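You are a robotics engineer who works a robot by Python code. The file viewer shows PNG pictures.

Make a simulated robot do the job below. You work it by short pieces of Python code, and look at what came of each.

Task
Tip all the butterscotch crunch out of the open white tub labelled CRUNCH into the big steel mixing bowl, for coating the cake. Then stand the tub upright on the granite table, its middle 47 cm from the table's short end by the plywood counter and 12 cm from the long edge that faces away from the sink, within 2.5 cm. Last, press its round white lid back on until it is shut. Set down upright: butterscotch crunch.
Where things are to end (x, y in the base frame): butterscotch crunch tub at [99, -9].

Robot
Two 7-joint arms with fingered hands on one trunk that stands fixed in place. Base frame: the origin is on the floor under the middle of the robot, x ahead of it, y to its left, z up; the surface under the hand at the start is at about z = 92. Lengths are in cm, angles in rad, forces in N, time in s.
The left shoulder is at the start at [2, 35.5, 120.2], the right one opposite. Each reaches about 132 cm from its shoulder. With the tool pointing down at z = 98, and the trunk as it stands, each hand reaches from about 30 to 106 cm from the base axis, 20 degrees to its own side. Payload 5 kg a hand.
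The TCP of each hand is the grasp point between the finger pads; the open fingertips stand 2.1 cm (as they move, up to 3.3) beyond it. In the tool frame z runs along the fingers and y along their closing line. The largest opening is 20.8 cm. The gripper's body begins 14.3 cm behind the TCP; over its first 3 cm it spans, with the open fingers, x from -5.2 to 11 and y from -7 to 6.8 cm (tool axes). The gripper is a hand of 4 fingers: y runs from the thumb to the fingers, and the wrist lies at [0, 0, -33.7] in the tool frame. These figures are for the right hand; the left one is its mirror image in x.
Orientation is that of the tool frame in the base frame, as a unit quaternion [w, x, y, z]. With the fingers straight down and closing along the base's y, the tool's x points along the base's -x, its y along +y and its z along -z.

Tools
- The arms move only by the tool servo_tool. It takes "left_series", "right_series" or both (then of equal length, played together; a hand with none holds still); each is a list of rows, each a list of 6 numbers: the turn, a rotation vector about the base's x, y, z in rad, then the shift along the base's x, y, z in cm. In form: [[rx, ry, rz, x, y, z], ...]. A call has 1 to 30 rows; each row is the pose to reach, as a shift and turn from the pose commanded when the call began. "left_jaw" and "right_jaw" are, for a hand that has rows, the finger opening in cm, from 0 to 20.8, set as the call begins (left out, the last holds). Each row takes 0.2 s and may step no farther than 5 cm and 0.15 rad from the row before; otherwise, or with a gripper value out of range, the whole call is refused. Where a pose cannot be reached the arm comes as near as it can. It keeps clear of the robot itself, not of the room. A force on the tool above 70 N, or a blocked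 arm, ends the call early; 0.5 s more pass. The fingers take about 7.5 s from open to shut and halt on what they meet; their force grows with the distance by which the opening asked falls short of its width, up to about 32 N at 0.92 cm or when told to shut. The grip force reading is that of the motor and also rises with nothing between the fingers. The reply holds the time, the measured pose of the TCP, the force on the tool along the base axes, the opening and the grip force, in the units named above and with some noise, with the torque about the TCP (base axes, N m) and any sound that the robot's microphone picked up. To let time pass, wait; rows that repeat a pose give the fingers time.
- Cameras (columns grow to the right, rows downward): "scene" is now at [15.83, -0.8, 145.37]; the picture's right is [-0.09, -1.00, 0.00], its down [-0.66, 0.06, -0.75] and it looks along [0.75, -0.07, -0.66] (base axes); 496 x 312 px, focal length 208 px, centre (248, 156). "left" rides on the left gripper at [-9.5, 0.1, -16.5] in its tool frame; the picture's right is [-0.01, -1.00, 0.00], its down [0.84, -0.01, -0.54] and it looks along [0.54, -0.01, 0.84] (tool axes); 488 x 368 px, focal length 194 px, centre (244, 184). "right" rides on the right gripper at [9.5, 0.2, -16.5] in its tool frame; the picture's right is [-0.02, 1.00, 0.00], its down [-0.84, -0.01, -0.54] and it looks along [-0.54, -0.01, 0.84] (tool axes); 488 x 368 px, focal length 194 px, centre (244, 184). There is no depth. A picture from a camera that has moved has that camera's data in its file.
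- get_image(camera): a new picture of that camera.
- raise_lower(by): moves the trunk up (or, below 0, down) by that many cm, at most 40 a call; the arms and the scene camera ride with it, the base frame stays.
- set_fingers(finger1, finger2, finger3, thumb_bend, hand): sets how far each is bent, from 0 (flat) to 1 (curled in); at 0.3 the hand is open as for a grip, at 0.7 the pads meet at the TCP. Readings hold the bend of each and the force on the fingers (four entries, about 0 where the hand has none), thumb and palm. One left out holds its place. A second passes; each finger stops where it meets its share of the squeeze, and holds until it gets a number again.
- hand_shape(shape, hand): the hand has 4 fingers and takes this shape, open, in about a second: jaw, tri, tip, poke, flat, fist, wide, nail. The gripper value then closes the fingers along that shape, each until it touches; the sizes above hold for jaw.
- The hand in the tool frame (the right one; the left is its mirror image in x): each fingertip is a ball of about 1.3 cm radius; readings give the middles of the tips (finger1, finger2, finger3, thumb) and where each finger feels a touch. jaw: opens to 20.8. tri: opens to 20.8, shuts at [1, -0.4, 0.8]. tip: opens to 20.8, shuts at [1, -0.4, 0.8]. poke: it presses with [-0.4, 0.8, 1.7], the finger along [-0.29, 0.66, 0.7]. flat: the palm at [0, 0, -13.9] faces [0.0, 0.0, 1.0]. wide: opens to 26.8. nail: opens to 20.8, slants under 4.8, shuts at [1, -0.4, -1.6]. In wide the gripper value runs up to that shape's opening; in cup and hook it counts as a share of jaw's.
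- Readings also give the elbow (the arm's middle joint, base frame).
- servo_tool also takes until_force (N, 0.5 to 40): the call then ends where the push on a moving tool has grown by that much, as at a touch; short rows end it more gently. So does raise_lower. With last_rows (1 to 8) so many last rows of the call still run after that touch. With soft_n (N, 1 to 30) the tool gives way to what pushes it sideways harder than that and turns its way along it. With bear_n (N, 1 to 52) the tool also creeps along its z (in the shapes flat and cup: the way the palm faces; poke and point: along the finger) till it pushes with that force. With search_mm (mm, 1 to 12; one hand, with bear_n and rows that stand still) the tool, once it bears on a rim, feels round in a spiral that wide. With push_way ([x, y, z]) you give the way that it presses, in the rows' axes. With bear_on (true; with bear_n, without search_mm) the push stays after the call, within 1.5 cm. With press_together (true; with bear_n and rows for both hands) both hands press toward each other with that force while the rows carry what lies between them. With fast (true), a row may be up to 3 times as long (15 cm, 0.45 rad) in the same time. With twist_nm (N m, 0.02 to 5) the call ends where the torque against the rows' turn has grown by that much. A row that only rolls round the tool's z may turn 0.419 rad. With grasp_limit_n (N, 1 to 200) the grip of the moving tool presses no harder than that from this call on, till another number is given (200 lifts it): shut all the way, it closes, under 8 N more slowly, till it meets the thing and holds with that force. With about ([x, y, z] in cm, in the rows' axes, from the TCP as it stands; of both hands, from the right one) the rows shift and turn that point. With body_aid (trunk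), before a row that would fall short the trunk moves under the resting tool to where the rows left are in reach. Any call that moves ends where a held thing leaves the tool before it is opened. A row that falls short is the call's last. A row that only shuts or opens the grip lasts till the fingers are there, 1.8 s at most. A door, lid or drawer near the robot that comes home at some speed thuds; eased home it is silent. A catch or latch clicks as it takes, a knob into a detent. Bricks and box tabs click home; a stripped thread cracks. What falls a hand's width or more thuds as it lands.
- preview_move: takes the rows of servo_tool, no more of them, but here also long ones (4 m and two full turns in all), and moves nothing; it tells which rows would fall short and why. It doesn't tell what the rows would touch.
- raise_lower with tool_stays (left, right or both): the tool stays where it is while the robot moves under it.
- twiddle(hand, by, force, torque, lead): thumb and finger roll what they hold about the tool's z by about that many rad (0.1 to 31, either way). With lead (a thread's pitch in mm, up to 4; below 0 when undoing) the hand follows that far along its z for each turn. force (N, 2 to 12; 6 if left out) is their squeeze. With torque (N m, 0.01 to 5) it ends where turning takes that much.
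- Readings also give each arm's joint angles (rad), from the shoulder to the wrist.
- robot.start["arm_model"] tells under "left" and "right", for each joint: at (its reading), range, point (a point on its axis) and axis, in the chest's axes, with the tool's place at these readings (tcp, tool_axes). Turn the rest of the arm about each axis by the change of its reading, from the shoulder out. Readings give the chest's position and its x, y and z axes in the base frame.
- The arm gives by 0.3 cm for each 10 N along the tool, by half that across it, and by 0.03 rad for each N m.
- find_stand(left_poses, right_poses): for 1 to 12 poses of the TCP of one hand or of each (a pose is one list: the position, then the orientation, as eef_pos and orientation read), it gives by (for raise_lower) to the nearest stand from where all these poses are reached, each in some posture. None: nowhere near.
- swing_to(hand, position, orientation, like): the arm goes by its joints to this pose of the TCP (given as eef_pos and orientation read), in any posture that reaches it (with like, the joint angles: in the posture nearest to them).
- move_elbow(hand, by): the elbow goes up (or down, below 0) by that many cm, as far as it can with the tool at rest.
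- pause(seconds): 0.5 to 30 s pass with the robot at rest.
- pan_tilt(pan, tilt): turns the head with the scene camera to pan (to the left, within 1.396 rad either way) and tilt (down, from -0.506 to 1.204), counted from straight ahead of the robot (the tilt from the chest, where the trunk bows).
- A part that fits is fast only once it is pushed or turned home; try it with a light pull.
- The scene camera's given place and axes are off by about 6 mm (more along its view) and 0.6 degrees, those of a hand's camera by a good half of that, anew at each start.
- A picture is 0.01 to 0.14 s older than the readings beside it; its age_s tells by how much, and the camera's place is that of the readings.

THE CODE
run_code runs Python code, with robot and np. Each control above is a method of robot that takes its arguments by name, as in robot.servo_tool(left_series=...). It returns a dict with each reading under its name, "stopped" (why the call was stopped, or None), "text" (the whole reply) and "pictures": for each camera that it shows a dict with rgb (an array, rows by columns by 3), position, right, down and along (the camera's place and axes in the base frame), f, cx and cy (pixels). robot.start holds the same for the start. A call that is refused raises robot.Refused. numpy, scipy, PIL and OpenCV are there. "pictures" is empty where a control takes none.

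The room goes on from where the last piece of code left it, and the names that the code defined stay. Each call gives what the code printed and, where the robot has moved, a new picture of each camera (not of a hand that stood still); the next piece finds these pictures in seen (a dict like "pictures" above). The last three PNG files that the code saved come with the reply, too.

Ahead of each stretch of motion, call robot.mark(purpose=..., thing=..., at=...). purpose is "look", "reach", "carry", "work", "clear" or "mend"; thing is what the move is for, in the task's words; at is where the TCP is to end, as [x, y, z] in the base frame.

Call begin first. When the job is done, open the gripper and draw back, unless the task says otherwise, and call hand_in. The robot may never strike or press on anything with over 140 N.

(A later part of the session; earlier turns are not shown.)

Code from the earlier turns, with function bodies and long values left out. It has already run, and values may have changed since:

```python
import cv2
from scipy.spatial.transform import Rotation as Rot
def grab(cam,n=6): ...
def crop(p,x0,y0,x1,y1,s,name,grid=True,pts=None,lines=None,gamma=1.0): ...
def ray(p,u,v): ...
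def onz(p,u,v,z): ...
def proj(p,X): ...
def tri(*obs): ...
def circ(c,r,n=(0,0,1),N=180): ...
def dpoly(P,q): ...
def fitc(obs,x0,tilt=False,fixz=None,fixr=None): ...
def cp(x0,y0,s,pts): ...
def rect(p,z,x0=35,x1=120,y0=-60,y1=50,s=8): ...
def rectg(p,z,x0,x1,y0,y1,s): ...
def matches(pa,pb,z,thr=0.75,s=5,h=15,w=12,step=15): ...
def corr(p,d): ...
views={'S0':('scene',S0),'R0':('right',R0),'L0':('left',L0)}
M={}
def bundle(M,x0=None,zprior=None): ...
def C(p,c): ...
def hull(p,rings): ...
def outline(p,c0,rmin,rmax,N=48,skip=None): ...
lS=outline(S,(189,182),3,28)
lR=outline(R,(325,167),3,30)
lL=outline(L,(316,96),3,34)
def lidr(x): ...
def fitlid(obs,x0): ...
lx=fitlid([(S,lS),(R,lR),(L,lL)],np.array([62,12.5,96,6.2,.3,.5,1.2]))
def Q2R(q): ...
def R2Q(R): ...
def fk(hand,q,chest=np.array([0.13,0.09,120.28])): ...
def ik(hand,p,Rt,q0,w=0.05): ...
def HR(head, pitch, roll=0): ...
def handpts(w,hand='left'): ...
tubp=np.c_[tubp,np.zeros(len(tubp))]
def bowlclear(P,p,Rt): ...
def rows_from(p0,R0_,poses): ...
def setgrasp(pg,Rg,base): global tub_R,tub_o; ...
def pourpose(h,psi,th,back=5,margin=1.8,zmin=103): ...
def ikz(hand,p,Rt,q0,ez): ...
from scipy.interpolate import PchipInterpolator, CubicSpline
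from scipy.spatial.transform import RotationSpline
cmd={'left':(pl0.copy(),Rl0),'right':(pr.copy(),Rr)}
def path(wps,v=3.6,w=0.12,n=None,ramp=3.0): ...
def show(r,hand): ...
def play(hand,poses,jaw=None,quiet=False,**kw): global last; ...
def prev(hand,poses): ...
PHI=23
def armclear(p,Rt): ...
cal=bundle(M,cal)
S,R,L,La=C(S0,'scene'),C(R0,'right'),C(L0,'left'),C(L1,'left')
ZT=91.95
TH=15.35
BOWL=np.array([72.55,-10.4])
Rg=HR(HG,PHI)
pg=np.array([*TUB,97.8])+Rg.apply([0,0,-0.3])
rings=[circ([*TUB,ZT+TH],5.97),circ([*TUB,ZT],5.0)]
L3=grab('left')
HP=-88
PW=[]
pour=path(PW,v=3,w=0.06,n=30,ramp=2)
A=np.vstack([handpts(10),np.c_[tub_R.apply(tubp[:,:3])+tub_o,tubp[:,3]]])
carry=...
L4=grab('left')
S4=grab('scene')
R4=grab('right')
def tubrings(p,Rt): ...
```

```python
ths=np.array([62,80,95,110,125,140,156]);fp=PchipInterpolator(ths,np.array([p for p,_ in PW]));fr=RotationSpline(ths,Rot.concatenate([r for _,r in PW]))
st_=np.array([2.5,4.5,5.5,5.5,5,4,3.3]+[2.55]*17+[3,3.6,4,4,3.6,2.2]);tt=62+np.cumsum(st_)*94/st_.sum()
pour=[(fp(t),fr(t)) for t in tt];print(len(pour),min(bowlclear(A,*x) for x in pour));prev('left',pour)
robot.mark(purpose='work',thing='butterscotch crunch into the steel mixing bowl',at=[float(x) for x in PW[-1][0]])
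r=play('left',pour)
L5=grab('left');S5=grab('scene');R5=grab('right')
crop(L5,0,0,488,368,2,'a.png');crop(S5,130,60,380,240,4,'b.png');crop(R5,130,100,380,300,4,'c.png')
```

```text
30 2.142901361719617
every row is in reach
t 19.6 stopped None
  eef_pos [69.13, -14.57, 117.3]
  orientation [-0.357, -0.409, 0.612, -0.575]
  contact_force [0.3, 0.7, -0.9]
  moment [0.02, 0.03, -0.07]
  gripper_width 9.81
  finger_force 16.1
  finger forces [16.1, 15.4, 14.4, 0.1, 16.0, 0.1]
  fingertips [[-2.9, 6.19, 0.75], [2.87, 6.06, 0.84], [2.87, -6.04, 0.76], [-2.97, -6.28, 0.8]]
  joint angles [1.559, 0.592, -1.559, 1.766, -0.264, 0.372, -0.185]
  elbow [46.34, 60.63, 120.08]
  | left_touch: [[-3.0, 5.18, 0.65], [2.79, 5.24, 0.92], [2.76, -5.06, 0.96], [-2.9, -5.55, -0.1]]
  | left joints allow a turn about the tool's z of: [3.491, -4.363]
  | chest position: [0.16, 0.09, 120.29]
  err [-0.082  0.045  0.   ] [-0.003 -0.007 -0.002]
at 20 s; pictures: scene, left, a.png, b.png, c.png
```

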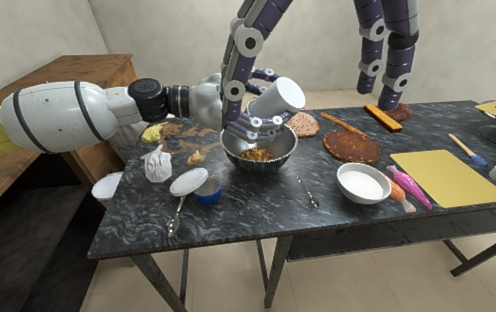

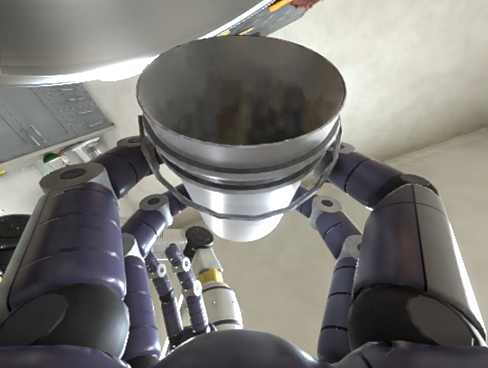

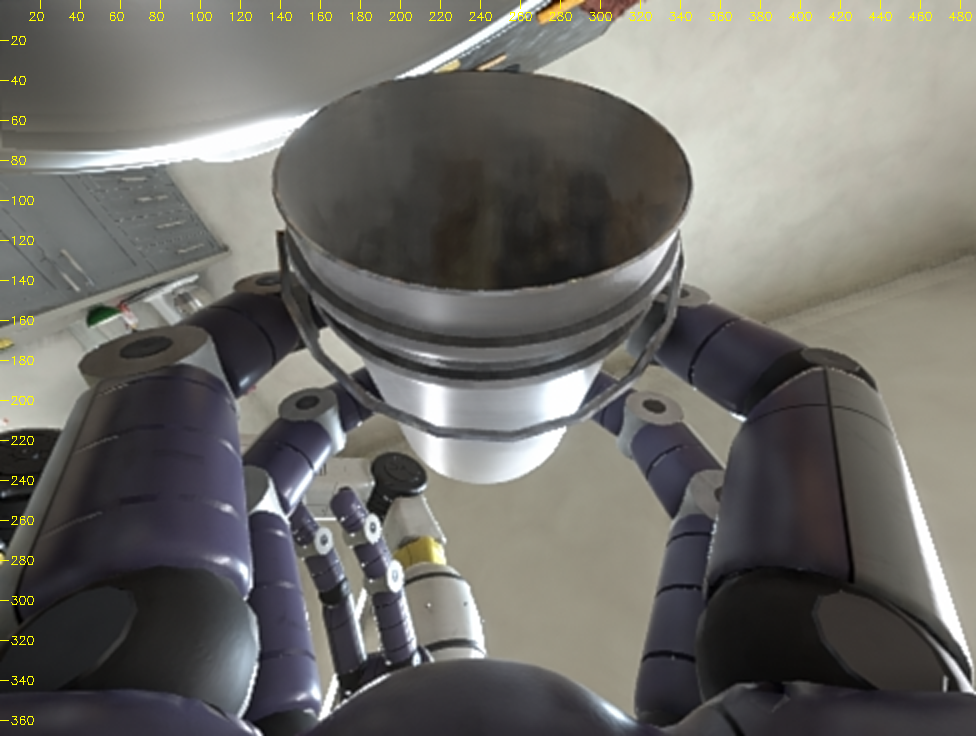

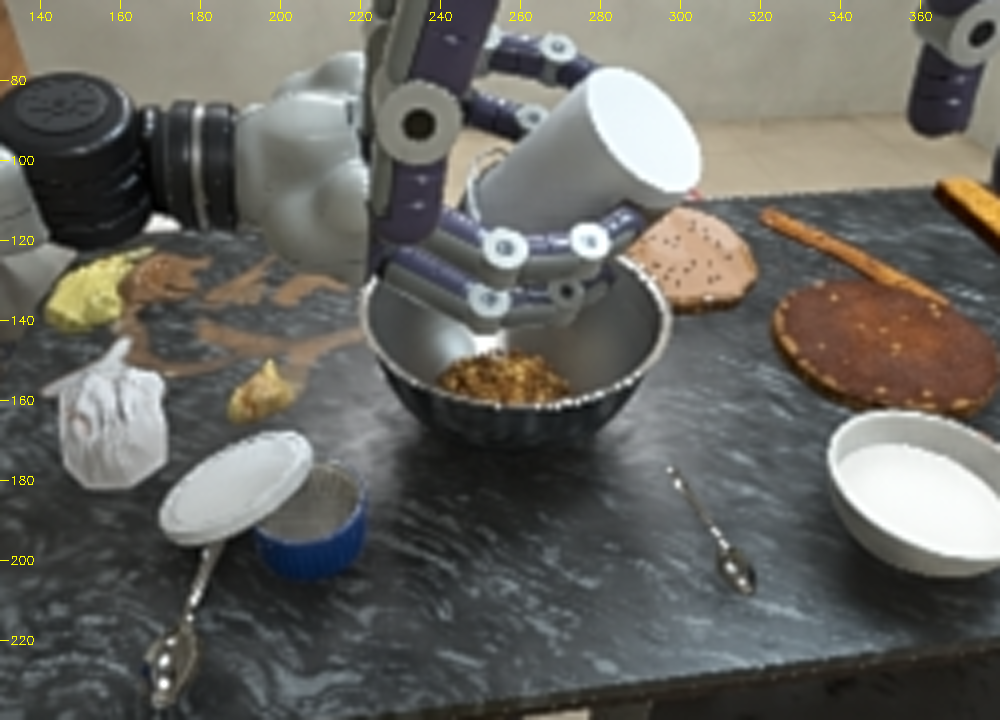

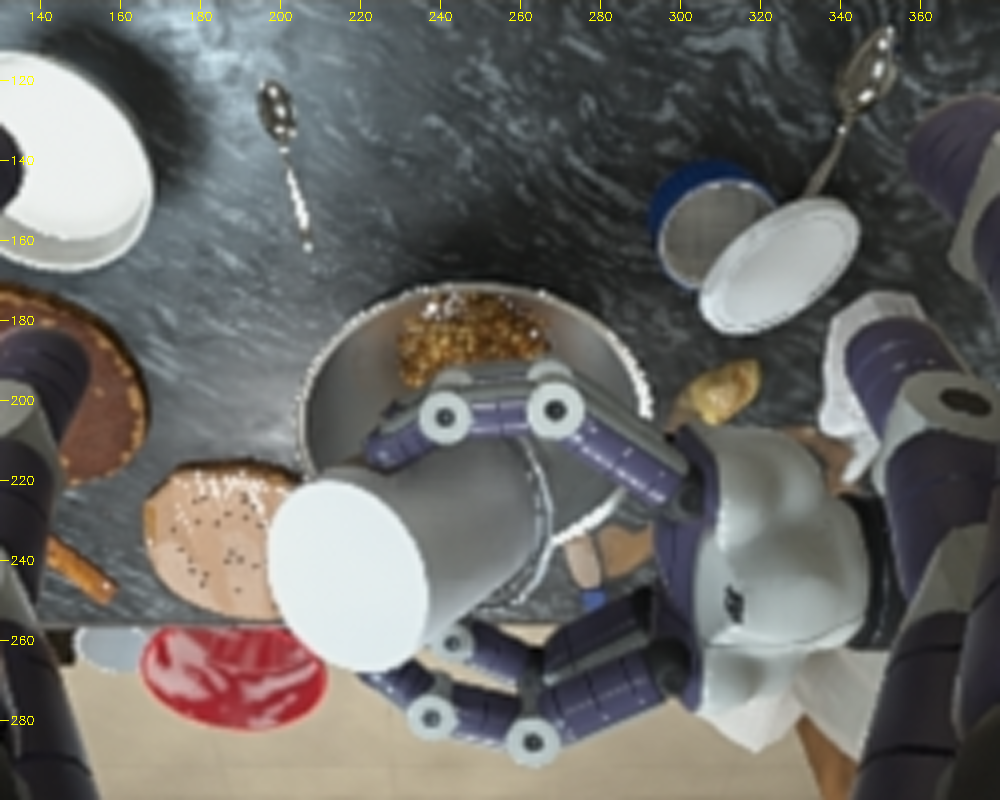

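```python
GOAL=np.array([98.6,-8.75])
for h in(-75,-82,-88):
    Rp=HR(h,PHI);pp=np.array([*GOAL,ZT])-Rp.apply(tub_o);print(h,pp,bowlclear(handpts(15),pp,Rp))
Rp=HR(-82,PHI);pp=np.array([*GOAL,ZT-0.03])-Rp.apply(tub_o)
back=path([cmd['left'],(np.array([70.5,-13.8,119.5]),HR(-87,10,-118)),(np.array([78,-12,119.5]),HR(-86,16,-72)),(np.array([90,-9.8,115.5]),HR(-84,21,-26)),(pp+[-0.7,0,8],HR(-82,23,-2)),(pp+[0,0,2],Rp)],v=3.6,w=0.135)
back=back[:-2]+[(pp+[0,0,dz],Rp) for dz in(3.4,1.8,0.8,0.25,0)]
print(len(back),[round(float(bowlclear(A,*x)),1) for x in back]);print(np.array([p for p,_ in back[-9:]]));prev('left',back)
```

```text
-75 [98.388 -8.464 97.917] 1.8258196504951054
-82 [98.425 -8.44  97.917] 2.601068723965706
-88 [98.458 -8.423 97.917] 3.1205555185674774
28 [2.7, 3.5, 4.8, 6.3, 7.8, 8.8, 9.0, 9.2, 9.1, 9.1, 9.1, 8.8, 8.3, 7.1, 5.9, 5.6, 5.3, 5.8, 5.6, 4.0, 3.4, 3.8, 4.5, 4.6, 4.3, 4.2, 4.2, 4.2]
[[ 93.673  -9.11  112.485]
 [ 95.862  -8.707 109.816]
 [ 97.483  -8.456 106.76 ]
 [ 98.168  -8.44  103.354]
 [ 98.425  -8.44  101.287]
 [ 98.425  -8.44   99.687]
 [ 98.425  -8.44   98.687]
 [ 98.425  -8.44   98.137]
 [ 98.425  -8.44   97.887]]
every row is in reach
at 20 s; pictures: scene
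```

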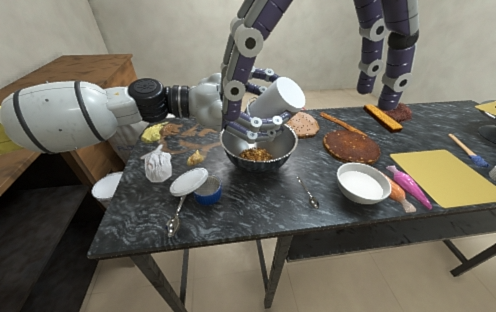

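```python
robot.mark(purpose='carry',thing='butterscotch crunch tub',at=[float(x) for x in pp])
r=play('left',back)
L6=grab('left');S6=grab('scene');R6=grab('right')
crop(L6,0,0,488,368,2,'a.png',lines=[proj(C(L6,'left'),x) for x in tubrings(*cmd['left'])]);crop(S6,130,60,380,240,5,'b.png');crop(R6,130,100,380,300,5,'c.png')
```

```text
t 25.4 stopped None
  eef_pos [98.37, -8.47, 97.93]
  orientation [0.417, 0.547, 0.629, -0.361]
  contact_force [0.1, -0.4, 2.9]
  moment [0.04, -0.17, 0.04]
  gripper_width 9.81
  finger_force 16.3
  finger forces [15.9, 15.5, 14.3, 0.1, 16.2, 0.0]
  fingertips [[-2.9, 6.19, 0.75], [2.87, 6.06, 0.84], [2.87, -6.04, 0.76], [-2.97, -6.28, 0.8]]
  joint angles [1.321, 0.199, -1.147, 0.78, -0.972, 1.019, -2.775]
  elbow [51.34, 42.43, 109.25]
  | left_touch: [[-2.79, 5.26, 0.7], [2.8, 5.26, 0.81], [2.89, -5.0, 0.86], [-2.94, -5.42, -0.1]]
  | left joints allow a turn about the tool's z of: [0.175, -6.283]
  | chest position: [0.1, 0.09, 120.25]
  err [-0.055 -0.03   0.043] [ 0.001 -0.002  0.001]
at 25 s; pictures: scene, left, a.png, b.png, c.png
```

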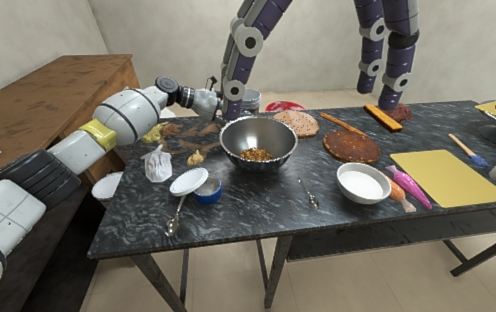

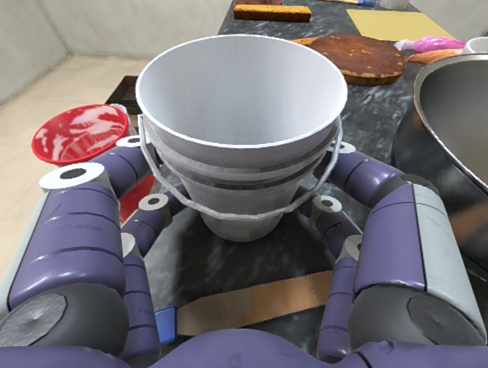

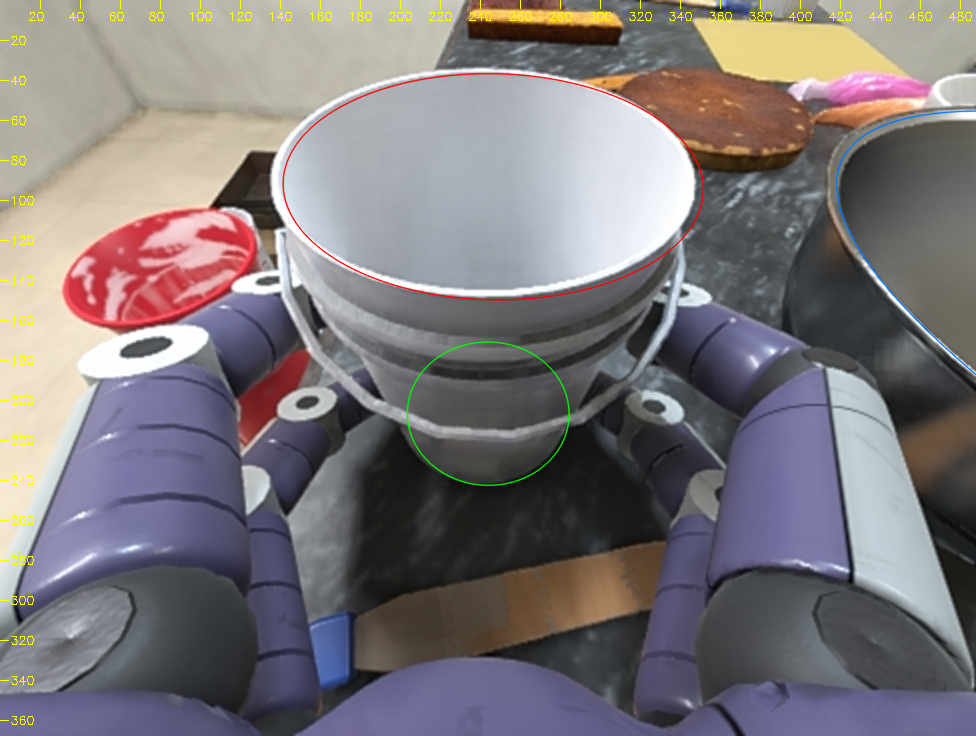

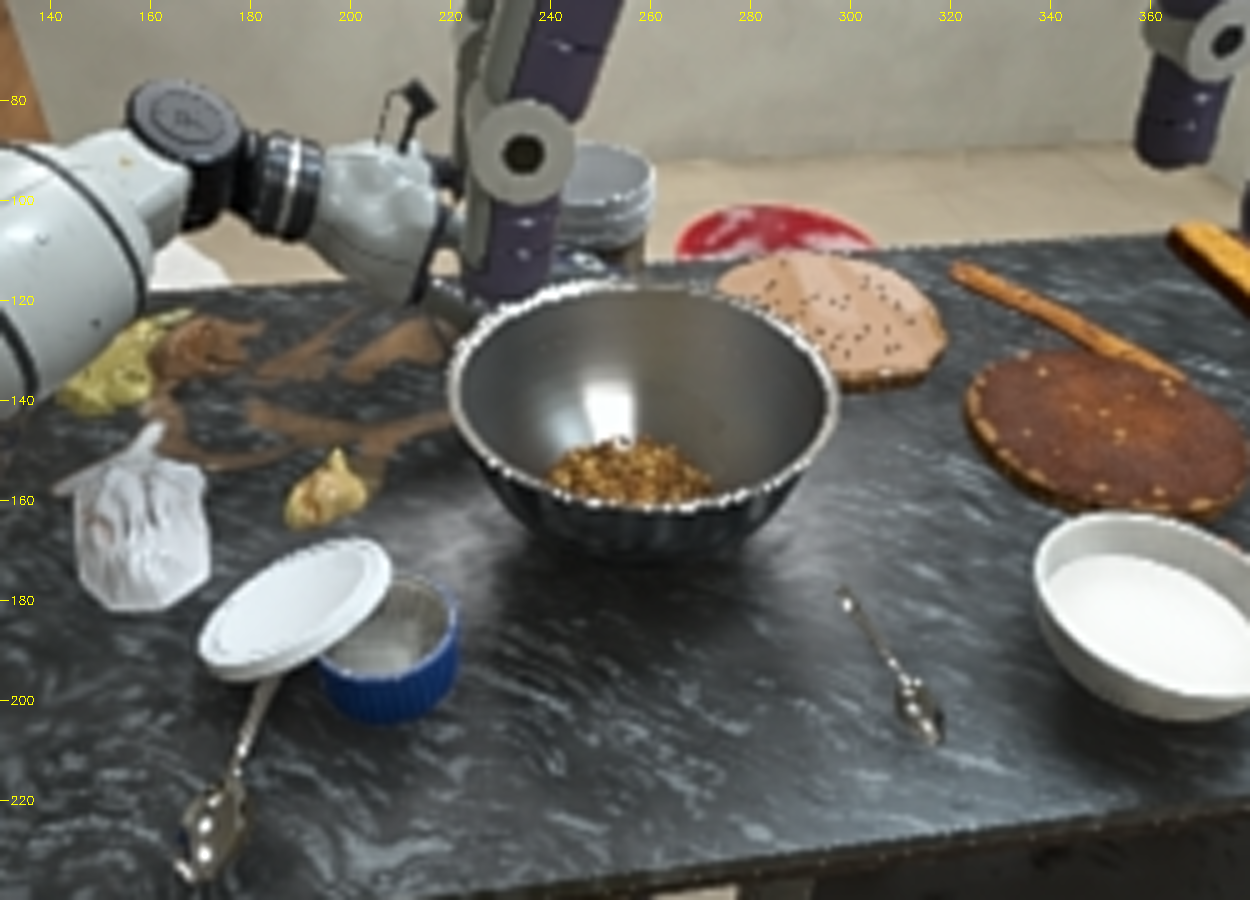

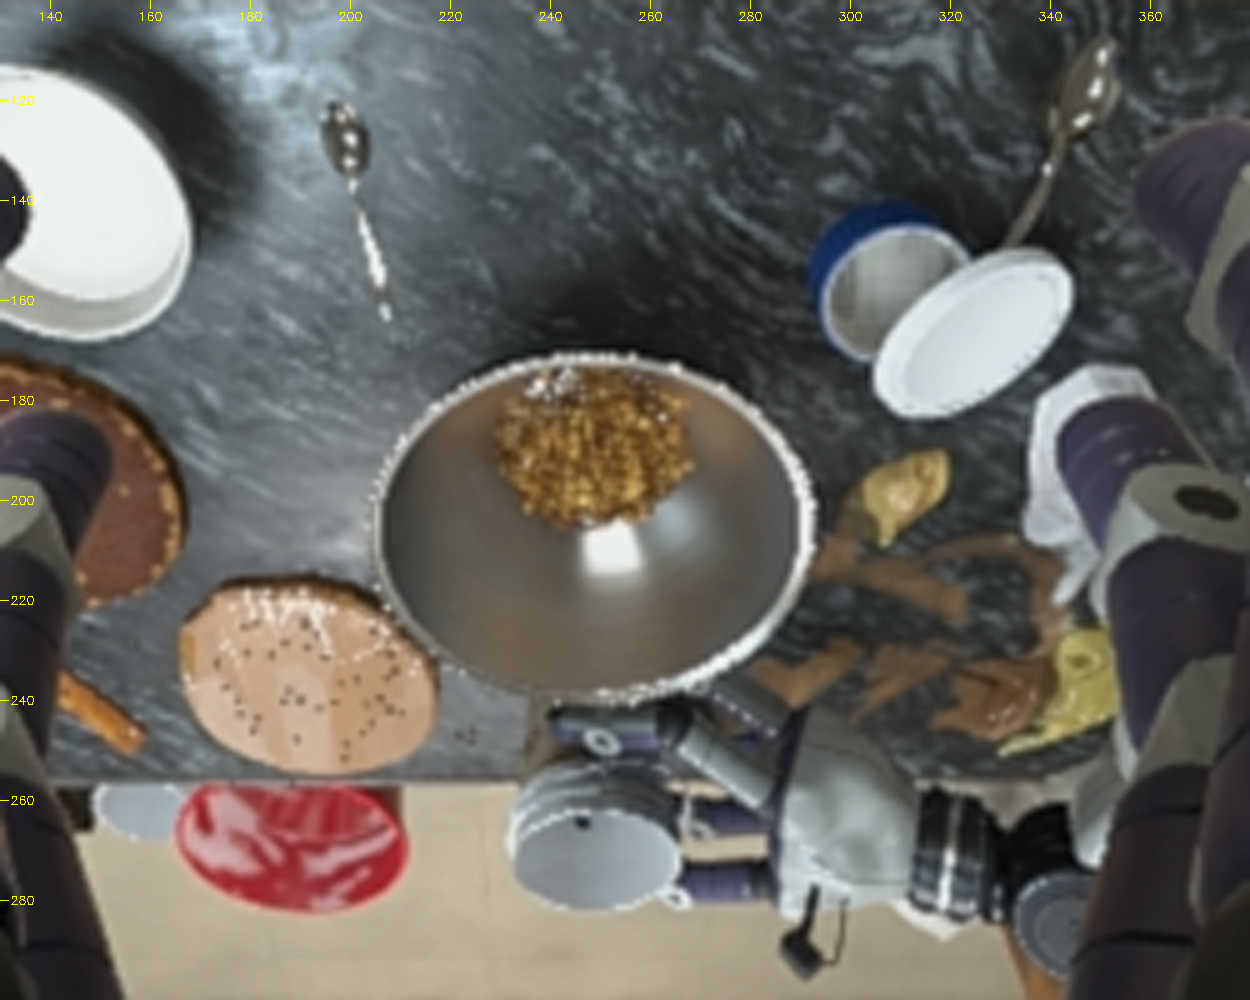

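```python
lLa=outline(La,(320,276),3,52,N=72);lLa=np.array([q for q in lLa if not (q[0]>328 and q[1]>243) and q[0]<343])
obs=[(S,lS),(R,lR),(L,lL),(La,lLa)]
lx=fitlid(obs,lx)
obs=[(p,q[dpoly(hull(p,lidr(lx)),q)<1.0]) for p,q in obs];print([len(q) for _,q in obs]);lx=fitlid(obs,lx)
print('spoon neck',tri((S,177.5,214.5),(R,340.5,132.5),(L,295.8,133.8)))
for z in(92.3,93,93.7):print(z,onz(S,183.5,197,z),onz(R,333,148,z),onz(L,300.3,120,z))
def lidgrasp(lx,lean,deep):
    n=np.array([lx[4],lx[5],1]);n/=np.linalg.norm(n)
    y=np.cross([0,0,1],n);y/=np.linalg.norm(y)
    up=Rot.from_rotvec(-y*np.radians(lean)).apply(n);z=-up;x=np.cross(y,z)
    return lx[:3]-n*deep-z*0.8,Rot.from_matrix(np.stack([x,y,z],1)),n
pL,RL,nL=lidgrasp(lx,12,0.3);print(pL,RL.as_matrix())
for w in(11.4,15.5):print(RL.apply([[x,s*(w/2+1.3),.8] for x in(2.9,-2.9) for s in(1,-1)])+pL)
W2=(pL+RL.apply([0,0,-1])*9+[-1.5,-2,0],Rot.from_euler('z',-4,degrees=True)*RL)
for lean in(8,10,12,14):
    RT=HR(15.5,90-lean);pT=np.array([*GOAL,108.3])
    print(lean,end=' ');prev('right',[W2,(pL,RL),(pL+[0,0,16],RL),(pT+[-3,0,5],RT),(pT+[0,0,2],RT),(pT-[0,0,1],RT)])
hd=np.array([np.cos(np.radians(-82)),np.sin(np.radians(-82)),0])
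LW0=(pp-hd*3.5+[0,0,2.2],HR(-82,26));LW1=(pp-hd*6.5+[0,0,15],HR(-80,50));LW2=(pp-hd*23+[-2,0,11],HR(-72,30))
prev('left',[LW0,LW1,LW2])
crop(La,270,225,370,330,8,'c.png',pts=lLa,lines=[proj(La,r) for r in lidr(lx)],gamma=2)
```

```text
[62.275 12.746 95.252  6.395  0.244  0.357  0.713] 2.1130592684493212 n [0.224 0.328 0.918] tilt 23.40258313961124 az 55.62238800018459
[46, 47, 43, 45]
[62.277 12.749 95.244  6.389  0.249  0.364  0.789] 0.17959968394606338 n [0.228 0.333 0.915] tilt 23.782570080819134 az 55.60037183254559
spoon neck (array([51.516, 15.124, 93.379]), [array([-0.1, -0.4]), array([ 0.5, -1. ]), array([ 0.4, -0.6])])
92.3 [58.34  14.562 92.3  ] [56.961 14.864 92.3  ] [55.259 14.472 92.3  ]
93 [57.779 14.356 93.   ] [56.692 14.508 93.   ] [55.422 14.683 93.   ]
93.7 [57.219 14.15  93.7  ] [56.422 14.152 93.7  ] [55.585 14.893 93.7  ]
[62.3   12.784 95.753] [[-0.553 -0.825 -0.115]
 [-0.808  0.565 -0.168]
 [ 0.204  0.    -0.979]]
[[54.828 14.261 95.562]
 [66.38   6.352 95.562]
 [58.036 18.946 94.378]
 [69.588 11.037 94.378]]
[[53.137 15.42  95.562]
 [68.072  5.194 95.562]
 [56.345 20.104 94.378]
 [71.279  9.879 94.378]]
8 every row is in reach
10 every row is in reach
12 every row is in reach
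14 every row is in reach
every row is in reach
at 25 s; pictures: scene, c.png
```

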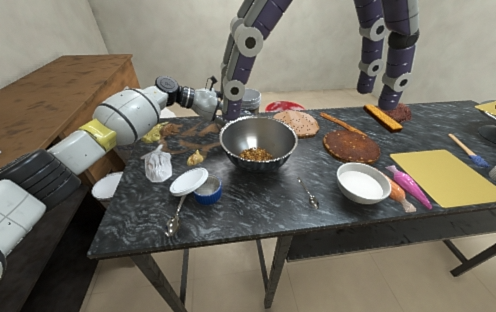

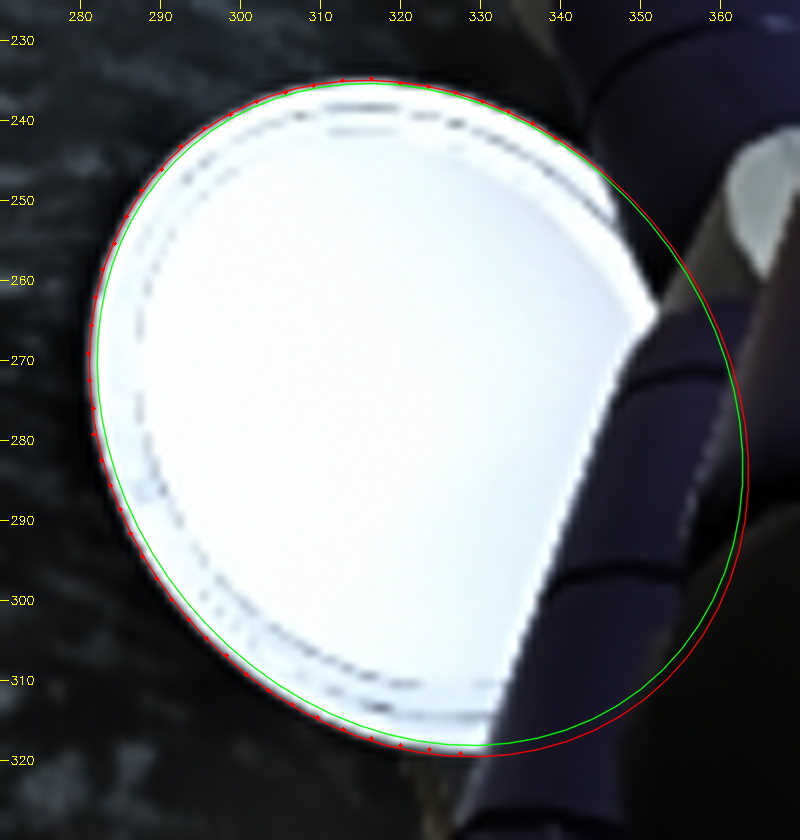

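```python
robot.mark(purpose='clear',thing='butterscotch crunch tub',at=[float(x) for x in LW1[0]])
r=play('left',[cmd['left']],jaw=15.2,quiet=True);print(r['left_gripper_width'],r['left_finger forces'],r['left_contact_force'],r['time_s'])
if r['stopped'] is None and r['left_gripper_width']>14 and max(r['left_finger forces'])<1:
    r=play('left',path([cmd['left'],LW0,LW1],v=3.0,w=0.11))
L7=grab('left');S7=grab('scene');R7=grab('right')
crop(L7,0,0,488,368,3,'a.png',lines=[proj(C(L7,'left'),x) for x in [circ([*GOAL,ZT+TH],5.95),circ([*GOAL,ZT],5)]]);crop(L7,180,50,310,190,8,'b.png')
```

```text
15.15 [0.0, 0.0, 0.0, 0.0, 0.0, 0.1] [0.5, -0.4, -0.2] 27.6
t 29.7 stopped None
  eef_pos [97.33, -2.09, 112.99]
  orientation [0.262, 0.604, 0.72, -0.217]
  contact_force [-0.3, 0.4, -0.4]
  moment [0.0, -0.04, 0.02]
  gripper_width 15.19
  finger_force 0.2
  finger forces [0.0, 0.0, 0.0, 0.1, 0.1, 0.0]
  fingertips [[-2.89, 8.92, 0.92], [2.9, 8.91, 0.9], [2.86, -8.87, 0.94], [-3.01, -8.89, 0.97]]
  joint angles [1.7, 0.15, -1.351, 0.689, -1.159, 1.351, -2.419]
  elbow [52.42, 39.39, 127.62]
  | left joints allow a turn about the tool's z of: [0.524, -5.585]
  | chest position: [0.12, 0.1, 120.24]
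  err [-0.19  -0.087  0.103] [ 0.004 -0.003  0.002]
at 30 s; pictures: scene, left, a.png, b.png
```

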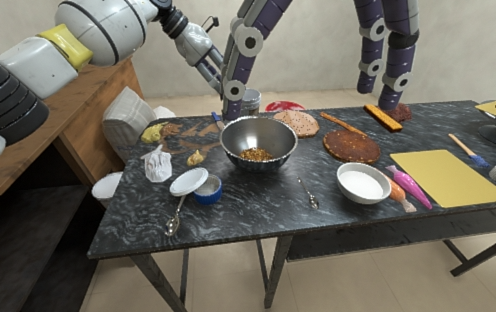

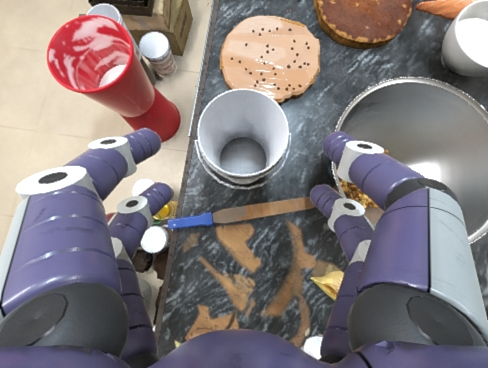

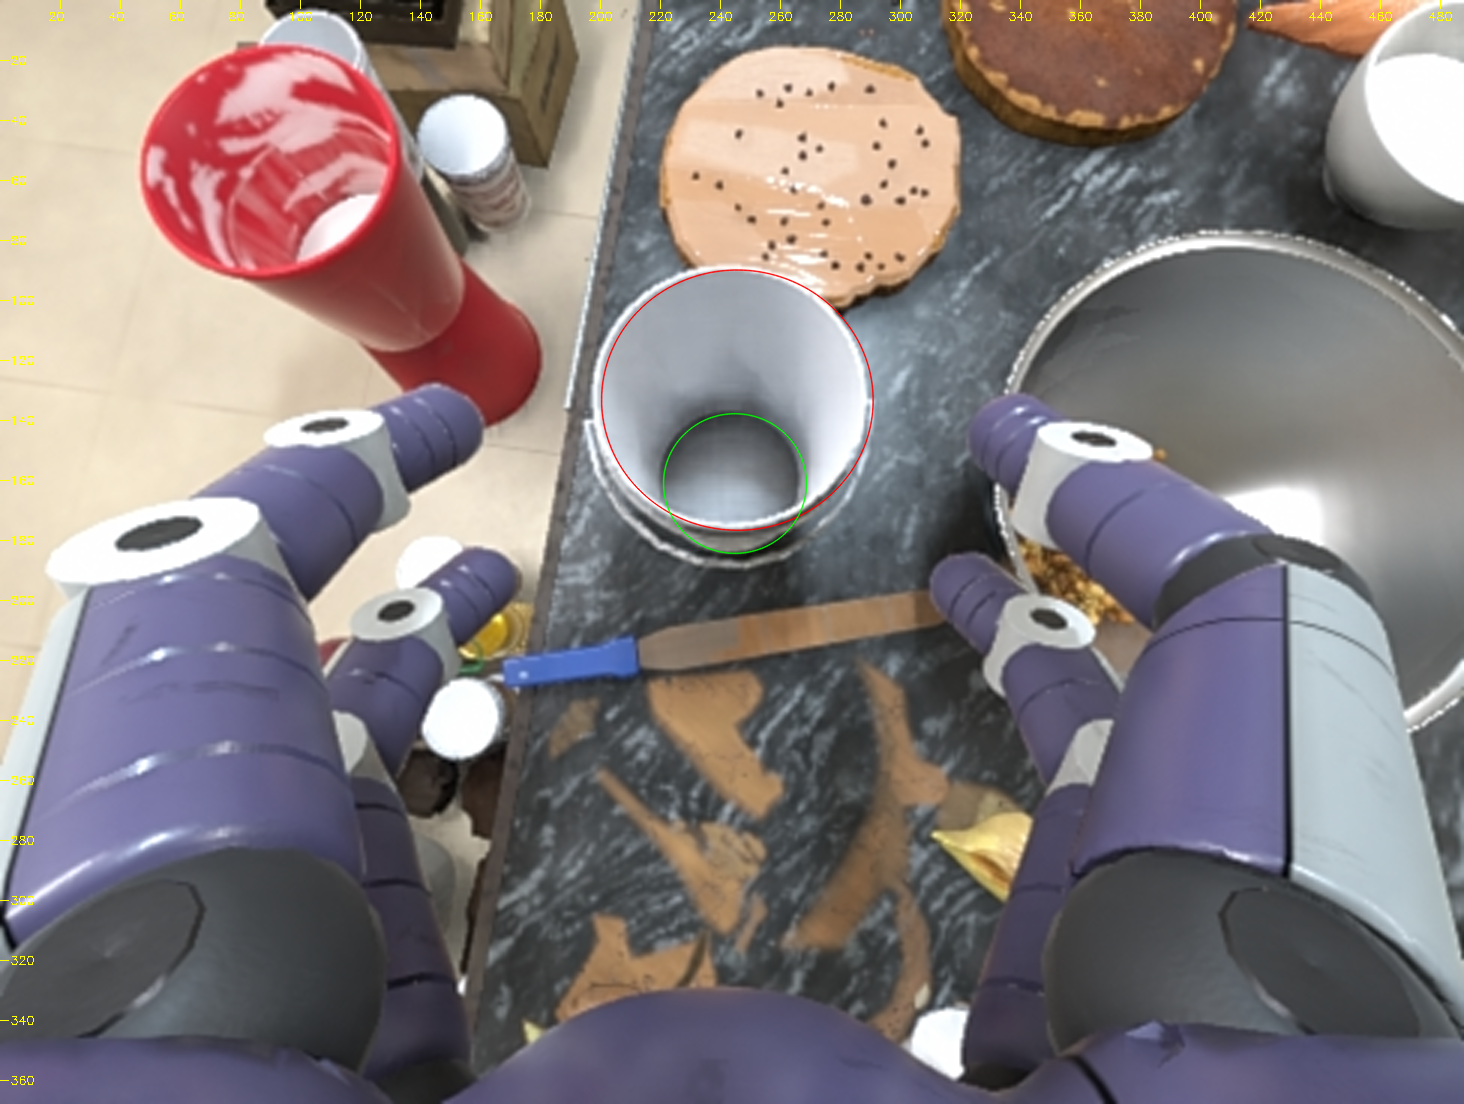

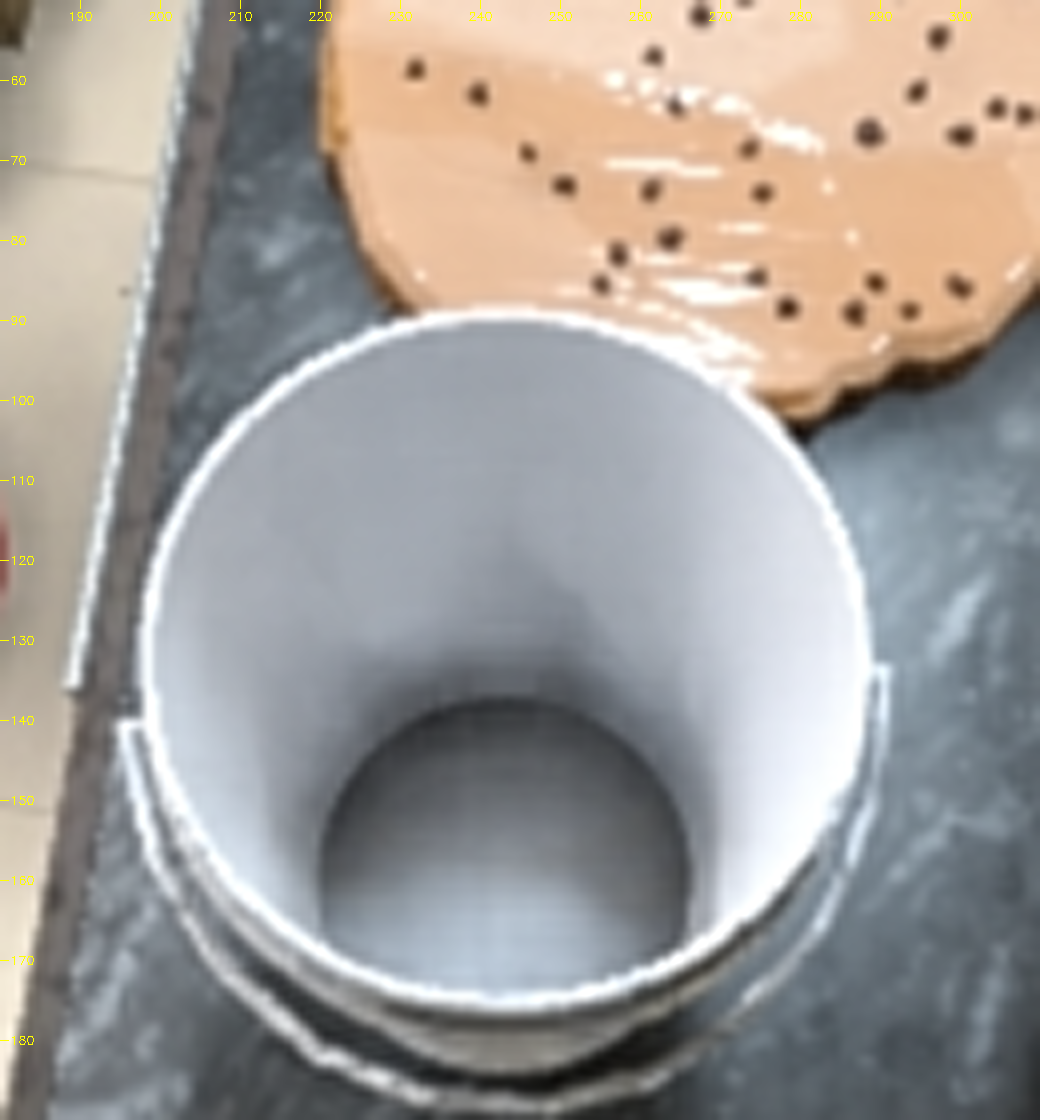

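```python
pL,RL,nL=lidgrasp(lx,9,0.25)
W2=(pL+RL.apply([0,0,-1])*6+[-1,-1.3,0],RL)
LW2=(np.array([96.5,16.5,108.5]),HR(-84,30))
pr_=path([cmd['right'],(np.array([56,4,113.5]),Rot.from_rotvec((RL*cmd['right'][1].inv()).as_rotvec()*.7)*cmd['right'][1]),W2],v=3.8,w=0.12)
pl_=path([cmd['left'],(np.array([97,7,112]),HR(-82,41)),LW2],n=11);pl_+=[pl_[-1]]*(len(pr_)-len(pl_));print(len(pr_))
a=dict(left_series=rows_from(*cmd['left'],pl_),right_series=rows_from(*cmd['right'],pr_))
t=robot.preview_move(**a)['text'];print(t)
if 'short' not in t:
    robot.mark(purpose='reach',thing='round white lid',at=[float(x) for x in pL])
    r=robot.servo_tool(**a,right_jaw=14.8);cmd['left']=pl_[-1];cmd['right']=pr_[-1];show(r,'left');show(r,'right')
L8=grab('left');S8=grab('scene');R8=grab('right')
crop(R8,0,0,488,368,3,'a.png',lines=[proj(C(R8,'right'),x) for x in lidr(lx)]);crop(S8,130,60,330,240,5,'b.png')
```

```text
14
every row is in reach
left fingertips at the last pose, as now bent (base frame): [[105.5, 15.2, 110.5], [105.2, 18.1, 105.5], [87.6, 16.3, 105.4], [87.8, 13.3, 110.5]]
right fingertips at the last pose, as now bent (base frame): [[50.9, 16.7, 101.4], [54.1, 21.4, 99.9], [73.2, 8.3, 99.9], [70.1, 3.6, 101.5]]
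t 32.9 stopped None
  eef_pos [96.43, 16.51, 108.43]
  orientation [0.371, 0.58, 0.645, -0.332]
  contact_force [0.5, -0.3, -0.3]
  moment [0.01, 0.03, -0.01]
  gripper_width 15.19
  finger_force 0.0
  finger forces [0.0, 0.1, 0.1, 0.0, 0.0, 0.0]
  fingertips [[-2.89, 8.92, 0.92], [2.9, 8.91, 0.9], [2.86, -8.87, 0.94], [-3.01, -8.89, 0.97]]
  joint angles [1.457, 0.494, -1.145, 0.873, -0.948, 1.323, -2.731]
  elbow [48.3, 56.82, 116.62]
  | left joints allow a turn about the tool's z of: [0.175, -6.109]
  | right joints allow a turn about the tool's z of: [1.222, -4.887]
  | chest position: [-0.01, 0.02, 120.34]
  err [-0.07  0.01 -0.07] [ 0.005 -0.002  0.003]
t 32.9 stopped None
  eef_pos [62.16, 12.51, 101.45]
  orientation [-0.117, -0.464, 0.876, -0.061]
  contact_force [0.9, 0.7, 0.1]
  moment [0.05, -0.07, 0.02]
  gripper_width 14.29
  finger_force 0.0
  finger forces [0.0, 0.0, 0.0, 0.0, 0.0, 0.1]
  fingertips [[2.94, 8.64, 0.88], [-2.98, 8.61, 0.78], [-2.93, -8.74, 0.77], [2.86, -8.7, 0.89]]
  joint angles [1.955, -0.171, -1.833, 1.141, -1.021, 1.703, 1.829]
  elbow [48.29, -23.17, 138.0]
  | left joints allow a turn about the tool's z of: [0.175, -6.109]
  | right joints allow a turn about the tool's z of: [1.222, -4.887]
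  | chest position: [-0.01, 0.02, 120.34]
  err [-0.04  -0.287 -0.141] [-0.005  0.005  0.004]
at 33 s; pictures: scene, right, left, a.png, b.png
```

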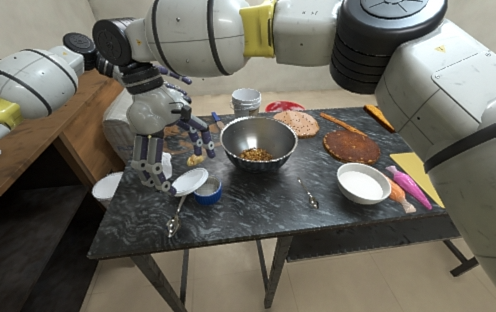

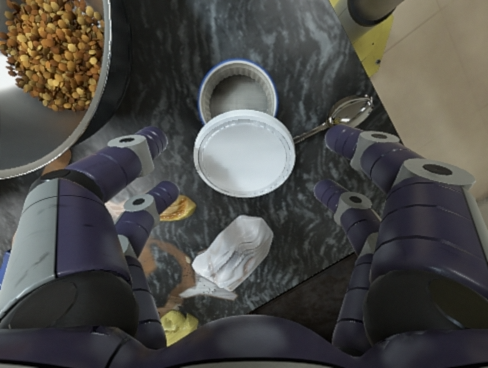

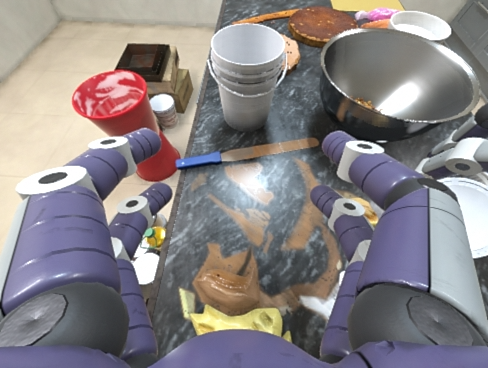

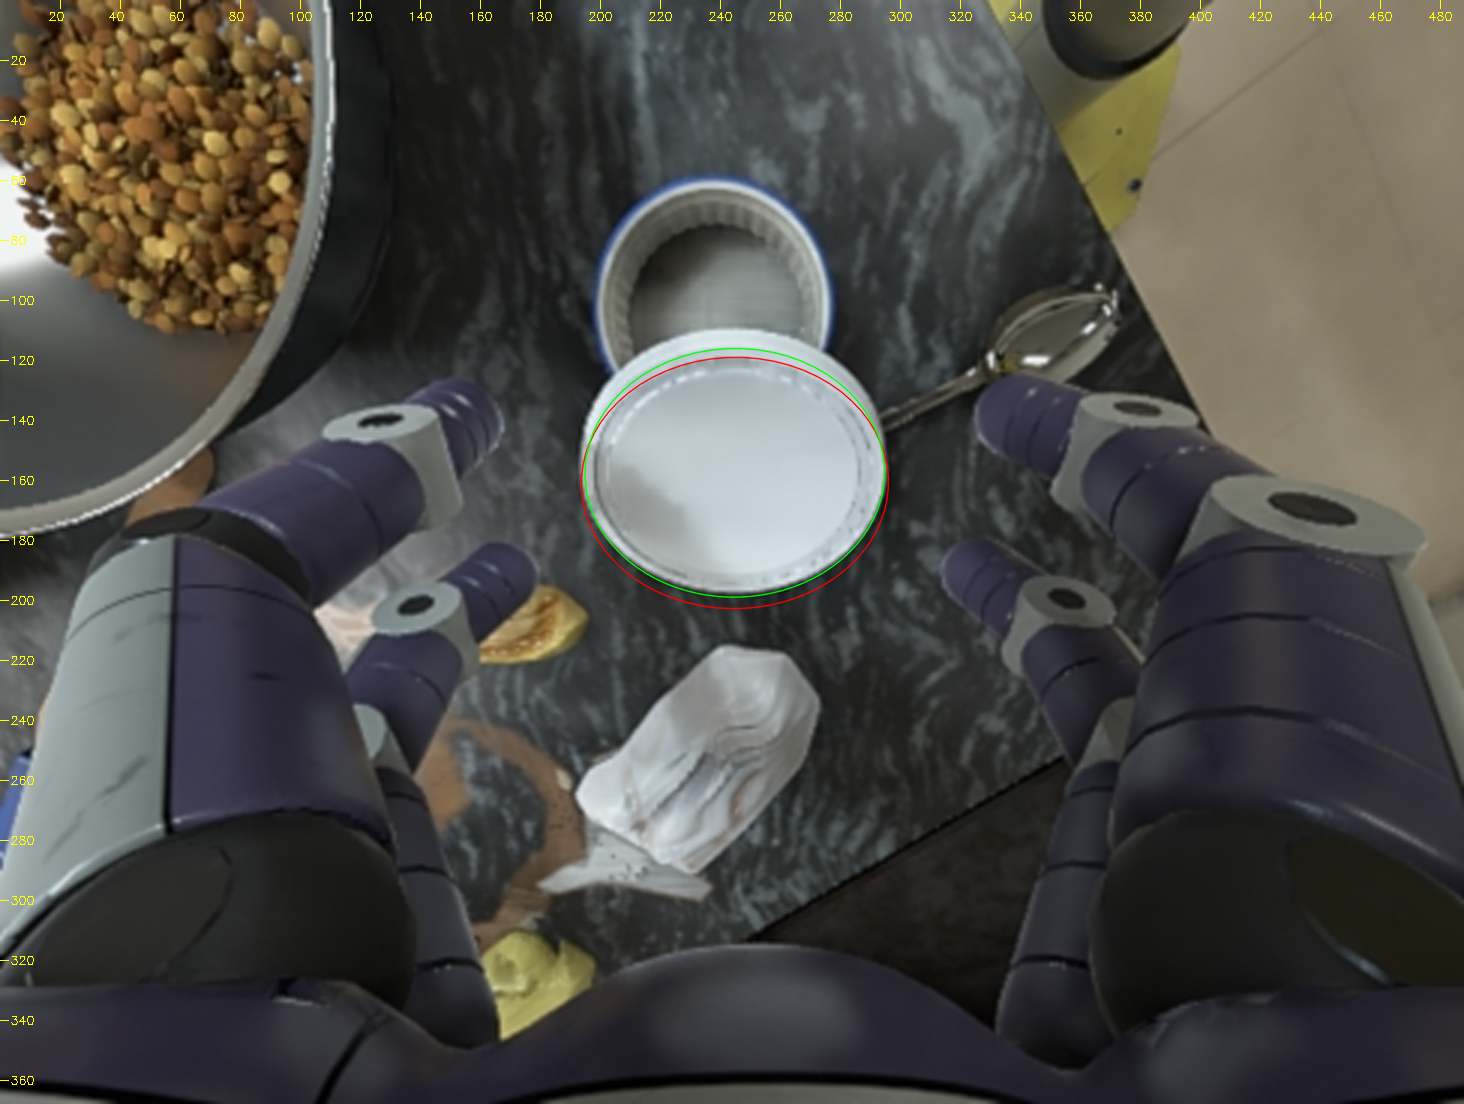

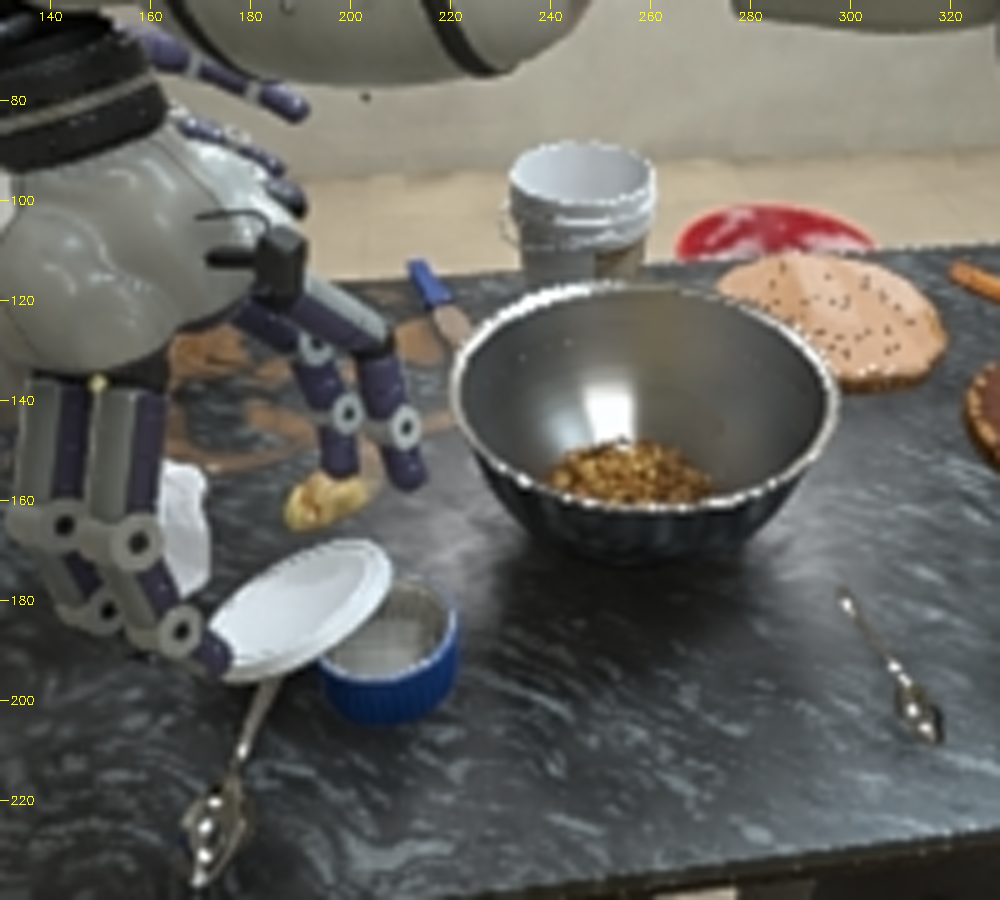

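```python
def rectg(p,z,x0,x1,y0,y1,s):
    X,Y=np.meshgrid(x0+np.arange(int((x1-x0)*s))/s,y0+np.arange(int((y1-y0)*s))/s,indexing='ij')
    P=np.stack([X.ravel(),Y.ravel(),np.full(X.size,z)],1)
    uv=proj(p,P).astype(np.float32)-0.5
    uv[((P-p['position'])@p['along'])<1]=-100
    g=cv2.cvtColor(p['rgb'],cv2.COLOR_RGB2GRAY).astype(np.float32)
    a=cv2.remap(g,uv[:,0].reshape(X.shape),uv[:,1].reshape(X.shape),cv2.INTER_CUBIC)
    rgb=p['rgb'].astype(int)
    m=((rgb[...,1]>=rgb[...,0]-4)&(rgb[...,2]-rgb[...,1]<20)&(g<200)).astype(np.uint8)
    m=cv2.medianBlur(m*255,5); m=cv2.erode(m,np.ones((3,3),np.uint8))
    for rg in([circ([*BOWL,104.3],13.5),circ([*BOWL,98],12),circ([*BOWL,92],7)],lidr(lx)+[circ([59.17,6.9,96.4],5),circ([59.17,6.9,92],5)]):
        if ((np.concatenate(rg)-p['position'])@p['along']).min()>2: cv2.fillConvexPoly(m,hull(p,rg).astype(np.int32),0)
    mm=cv2.remap(m,uv[:,0].reshape(X.shape),uv[:,1].reshape(X.shape),cv2.INTER_NEAREST)>0
    mm&=(X>45-0.04*Y)&(X<108)&(Y<34)
    a=np.log(np.maximum(a,0)+10)
    a=cv2.GaussianBlur(a,(0,0),1.3)-cv2.GaussianBlur(a,(0,0),5)
    return a,mm
views.update(R8=('right',R8),L7=('left',L7),L8=('left',L8),R7=('right',R7))
for a,b in[('R8','R0'),('R8','S0'),('R8','L0'),('R8','L1'),('L7','L1'),('L7','L8'),('L7','R7'),('L8','L1'),('L1','R0'),('L1','S0'),('L1','L0')]:
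    M[a,b]=matches(C(views[a][1],views[a][0]),C(views[b][1],views[b][0]),92,w=9,h=12,step=12,thr=0.75);print(a,b,len(M[a,b]),np.median([m[3] for m in M[a,b]],0) if M[a,b] else '')
cal=bundle(M,cal);print(cal[:18].reshape(3,6),cal[18])
V={k:C(p,c) for k,(c,p) in views.items()}
for (a,b),ms in M.items():
    if ms:
        e=np.array([(onz(V[a],*m[0],cal[18])-onz(V[b],*m[1],cal[18]))[:2] for m in ms]);print(a,b,len(e),np.median(e,0),np.median(abs(e),0))
print(R8['position'],last['right_eef_pos'],r['right_eef_pos'],Q2R(r['right_orientation']).apply([9.5,.2,-16.5])+r['right_eef_pos'])
Rb=C(R8,'right');Rm=Q2R(r['right_orientation']);tips=Rm.apply(r['right_fingertips'])+r['right_eef_pos']
crop(Rb,110,50,390,230,5,'a.png',lines=[proj(Rb,x) for x in lidr(lx)+[circ([59.17,6.9,96.43],4.45)]+[circ(t,1.3,t-Rb['position']) for t in tips]])
```

```text
R8 R0 12 [0.327 0.575 0.   ]
R8 S0 23 [0.245 0.657 0.   ]
R8 L0 21 [0.376 0.764 0.   ]
R8 L1 12 [0.414 0.748 0.   ]
L7 L1 1 [-0.526  0.148  0.   ]
L7 L8 12 [-0.022 -0.003  0.   ]
L7 R7 4 [-0.716  0.139  0.   ]
L8 L1 3 [-0.517  0.264  0.   ]
L1 R0 11 [-0.018 -0.087  0.   ]
L1 S0 10 [-0.117 -0.054  0.   ]
L1 L0 10 [-0.019  0.009  0.   ]
rms 0.6186406142838302 sd [0.002 0.001 0.001 0.104 0.139 0.07  0.001 0.001 0.001 0.057 0.072 0.05  0.002 0.001 0.001 0.094 0.093 0.055 0.043]
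[[ 0.006  0.015 -0.011  0.292 -0.065  0.899]
 [ 0.007 -0.001 -0.002 -0.395  0.628  0.171]
 [-0.002  0.001  0.001  0.175 -0.295  0.195]] 91.98395750611878
S0 R0 53 [ 0.01  -0.009] [0.046 0.022]
S0 L0 23 [0.    0.009] [0.016 0.023]
R0 L0 10 [-0.006  0.029] [0.039 0.032]
L1 R0 11 [-0.034 -0.009] [0.063 0.063]
L1 S0 10 [-0.023 -0.007] [0.047 0.059]
L1 L0 10 [-0.001 -0.034] [0.009 0.034]
R8 R0 12 [-0.013 -0.002] [0.047 0.069]
R8 S0 23 [0.026 0.002] [0.049 0.028]
R8 L0 21 [-0.006 -0.043] [0.019 0.057]
R8 L1 12 [-0.019 -0.012] [0.045 0.026]
L7 L1 1 [0.074 0.084] [0.074 0.084]
L7 L8 12 [ 0.089 -0.007] [0.089 0.019]
L7 R7 4 [-0.008  0.109] [0.008 0.109]
L8 L1 3 [ 0.004 -0.005] [0.004 0.018]
[ 59.2    8.42 119.78] [44.93, -12.78, 131.57] [62.16, 12.51, 101.45] [ 59.293   8.59  119.861]
at 33 s; pictures: a.png
```

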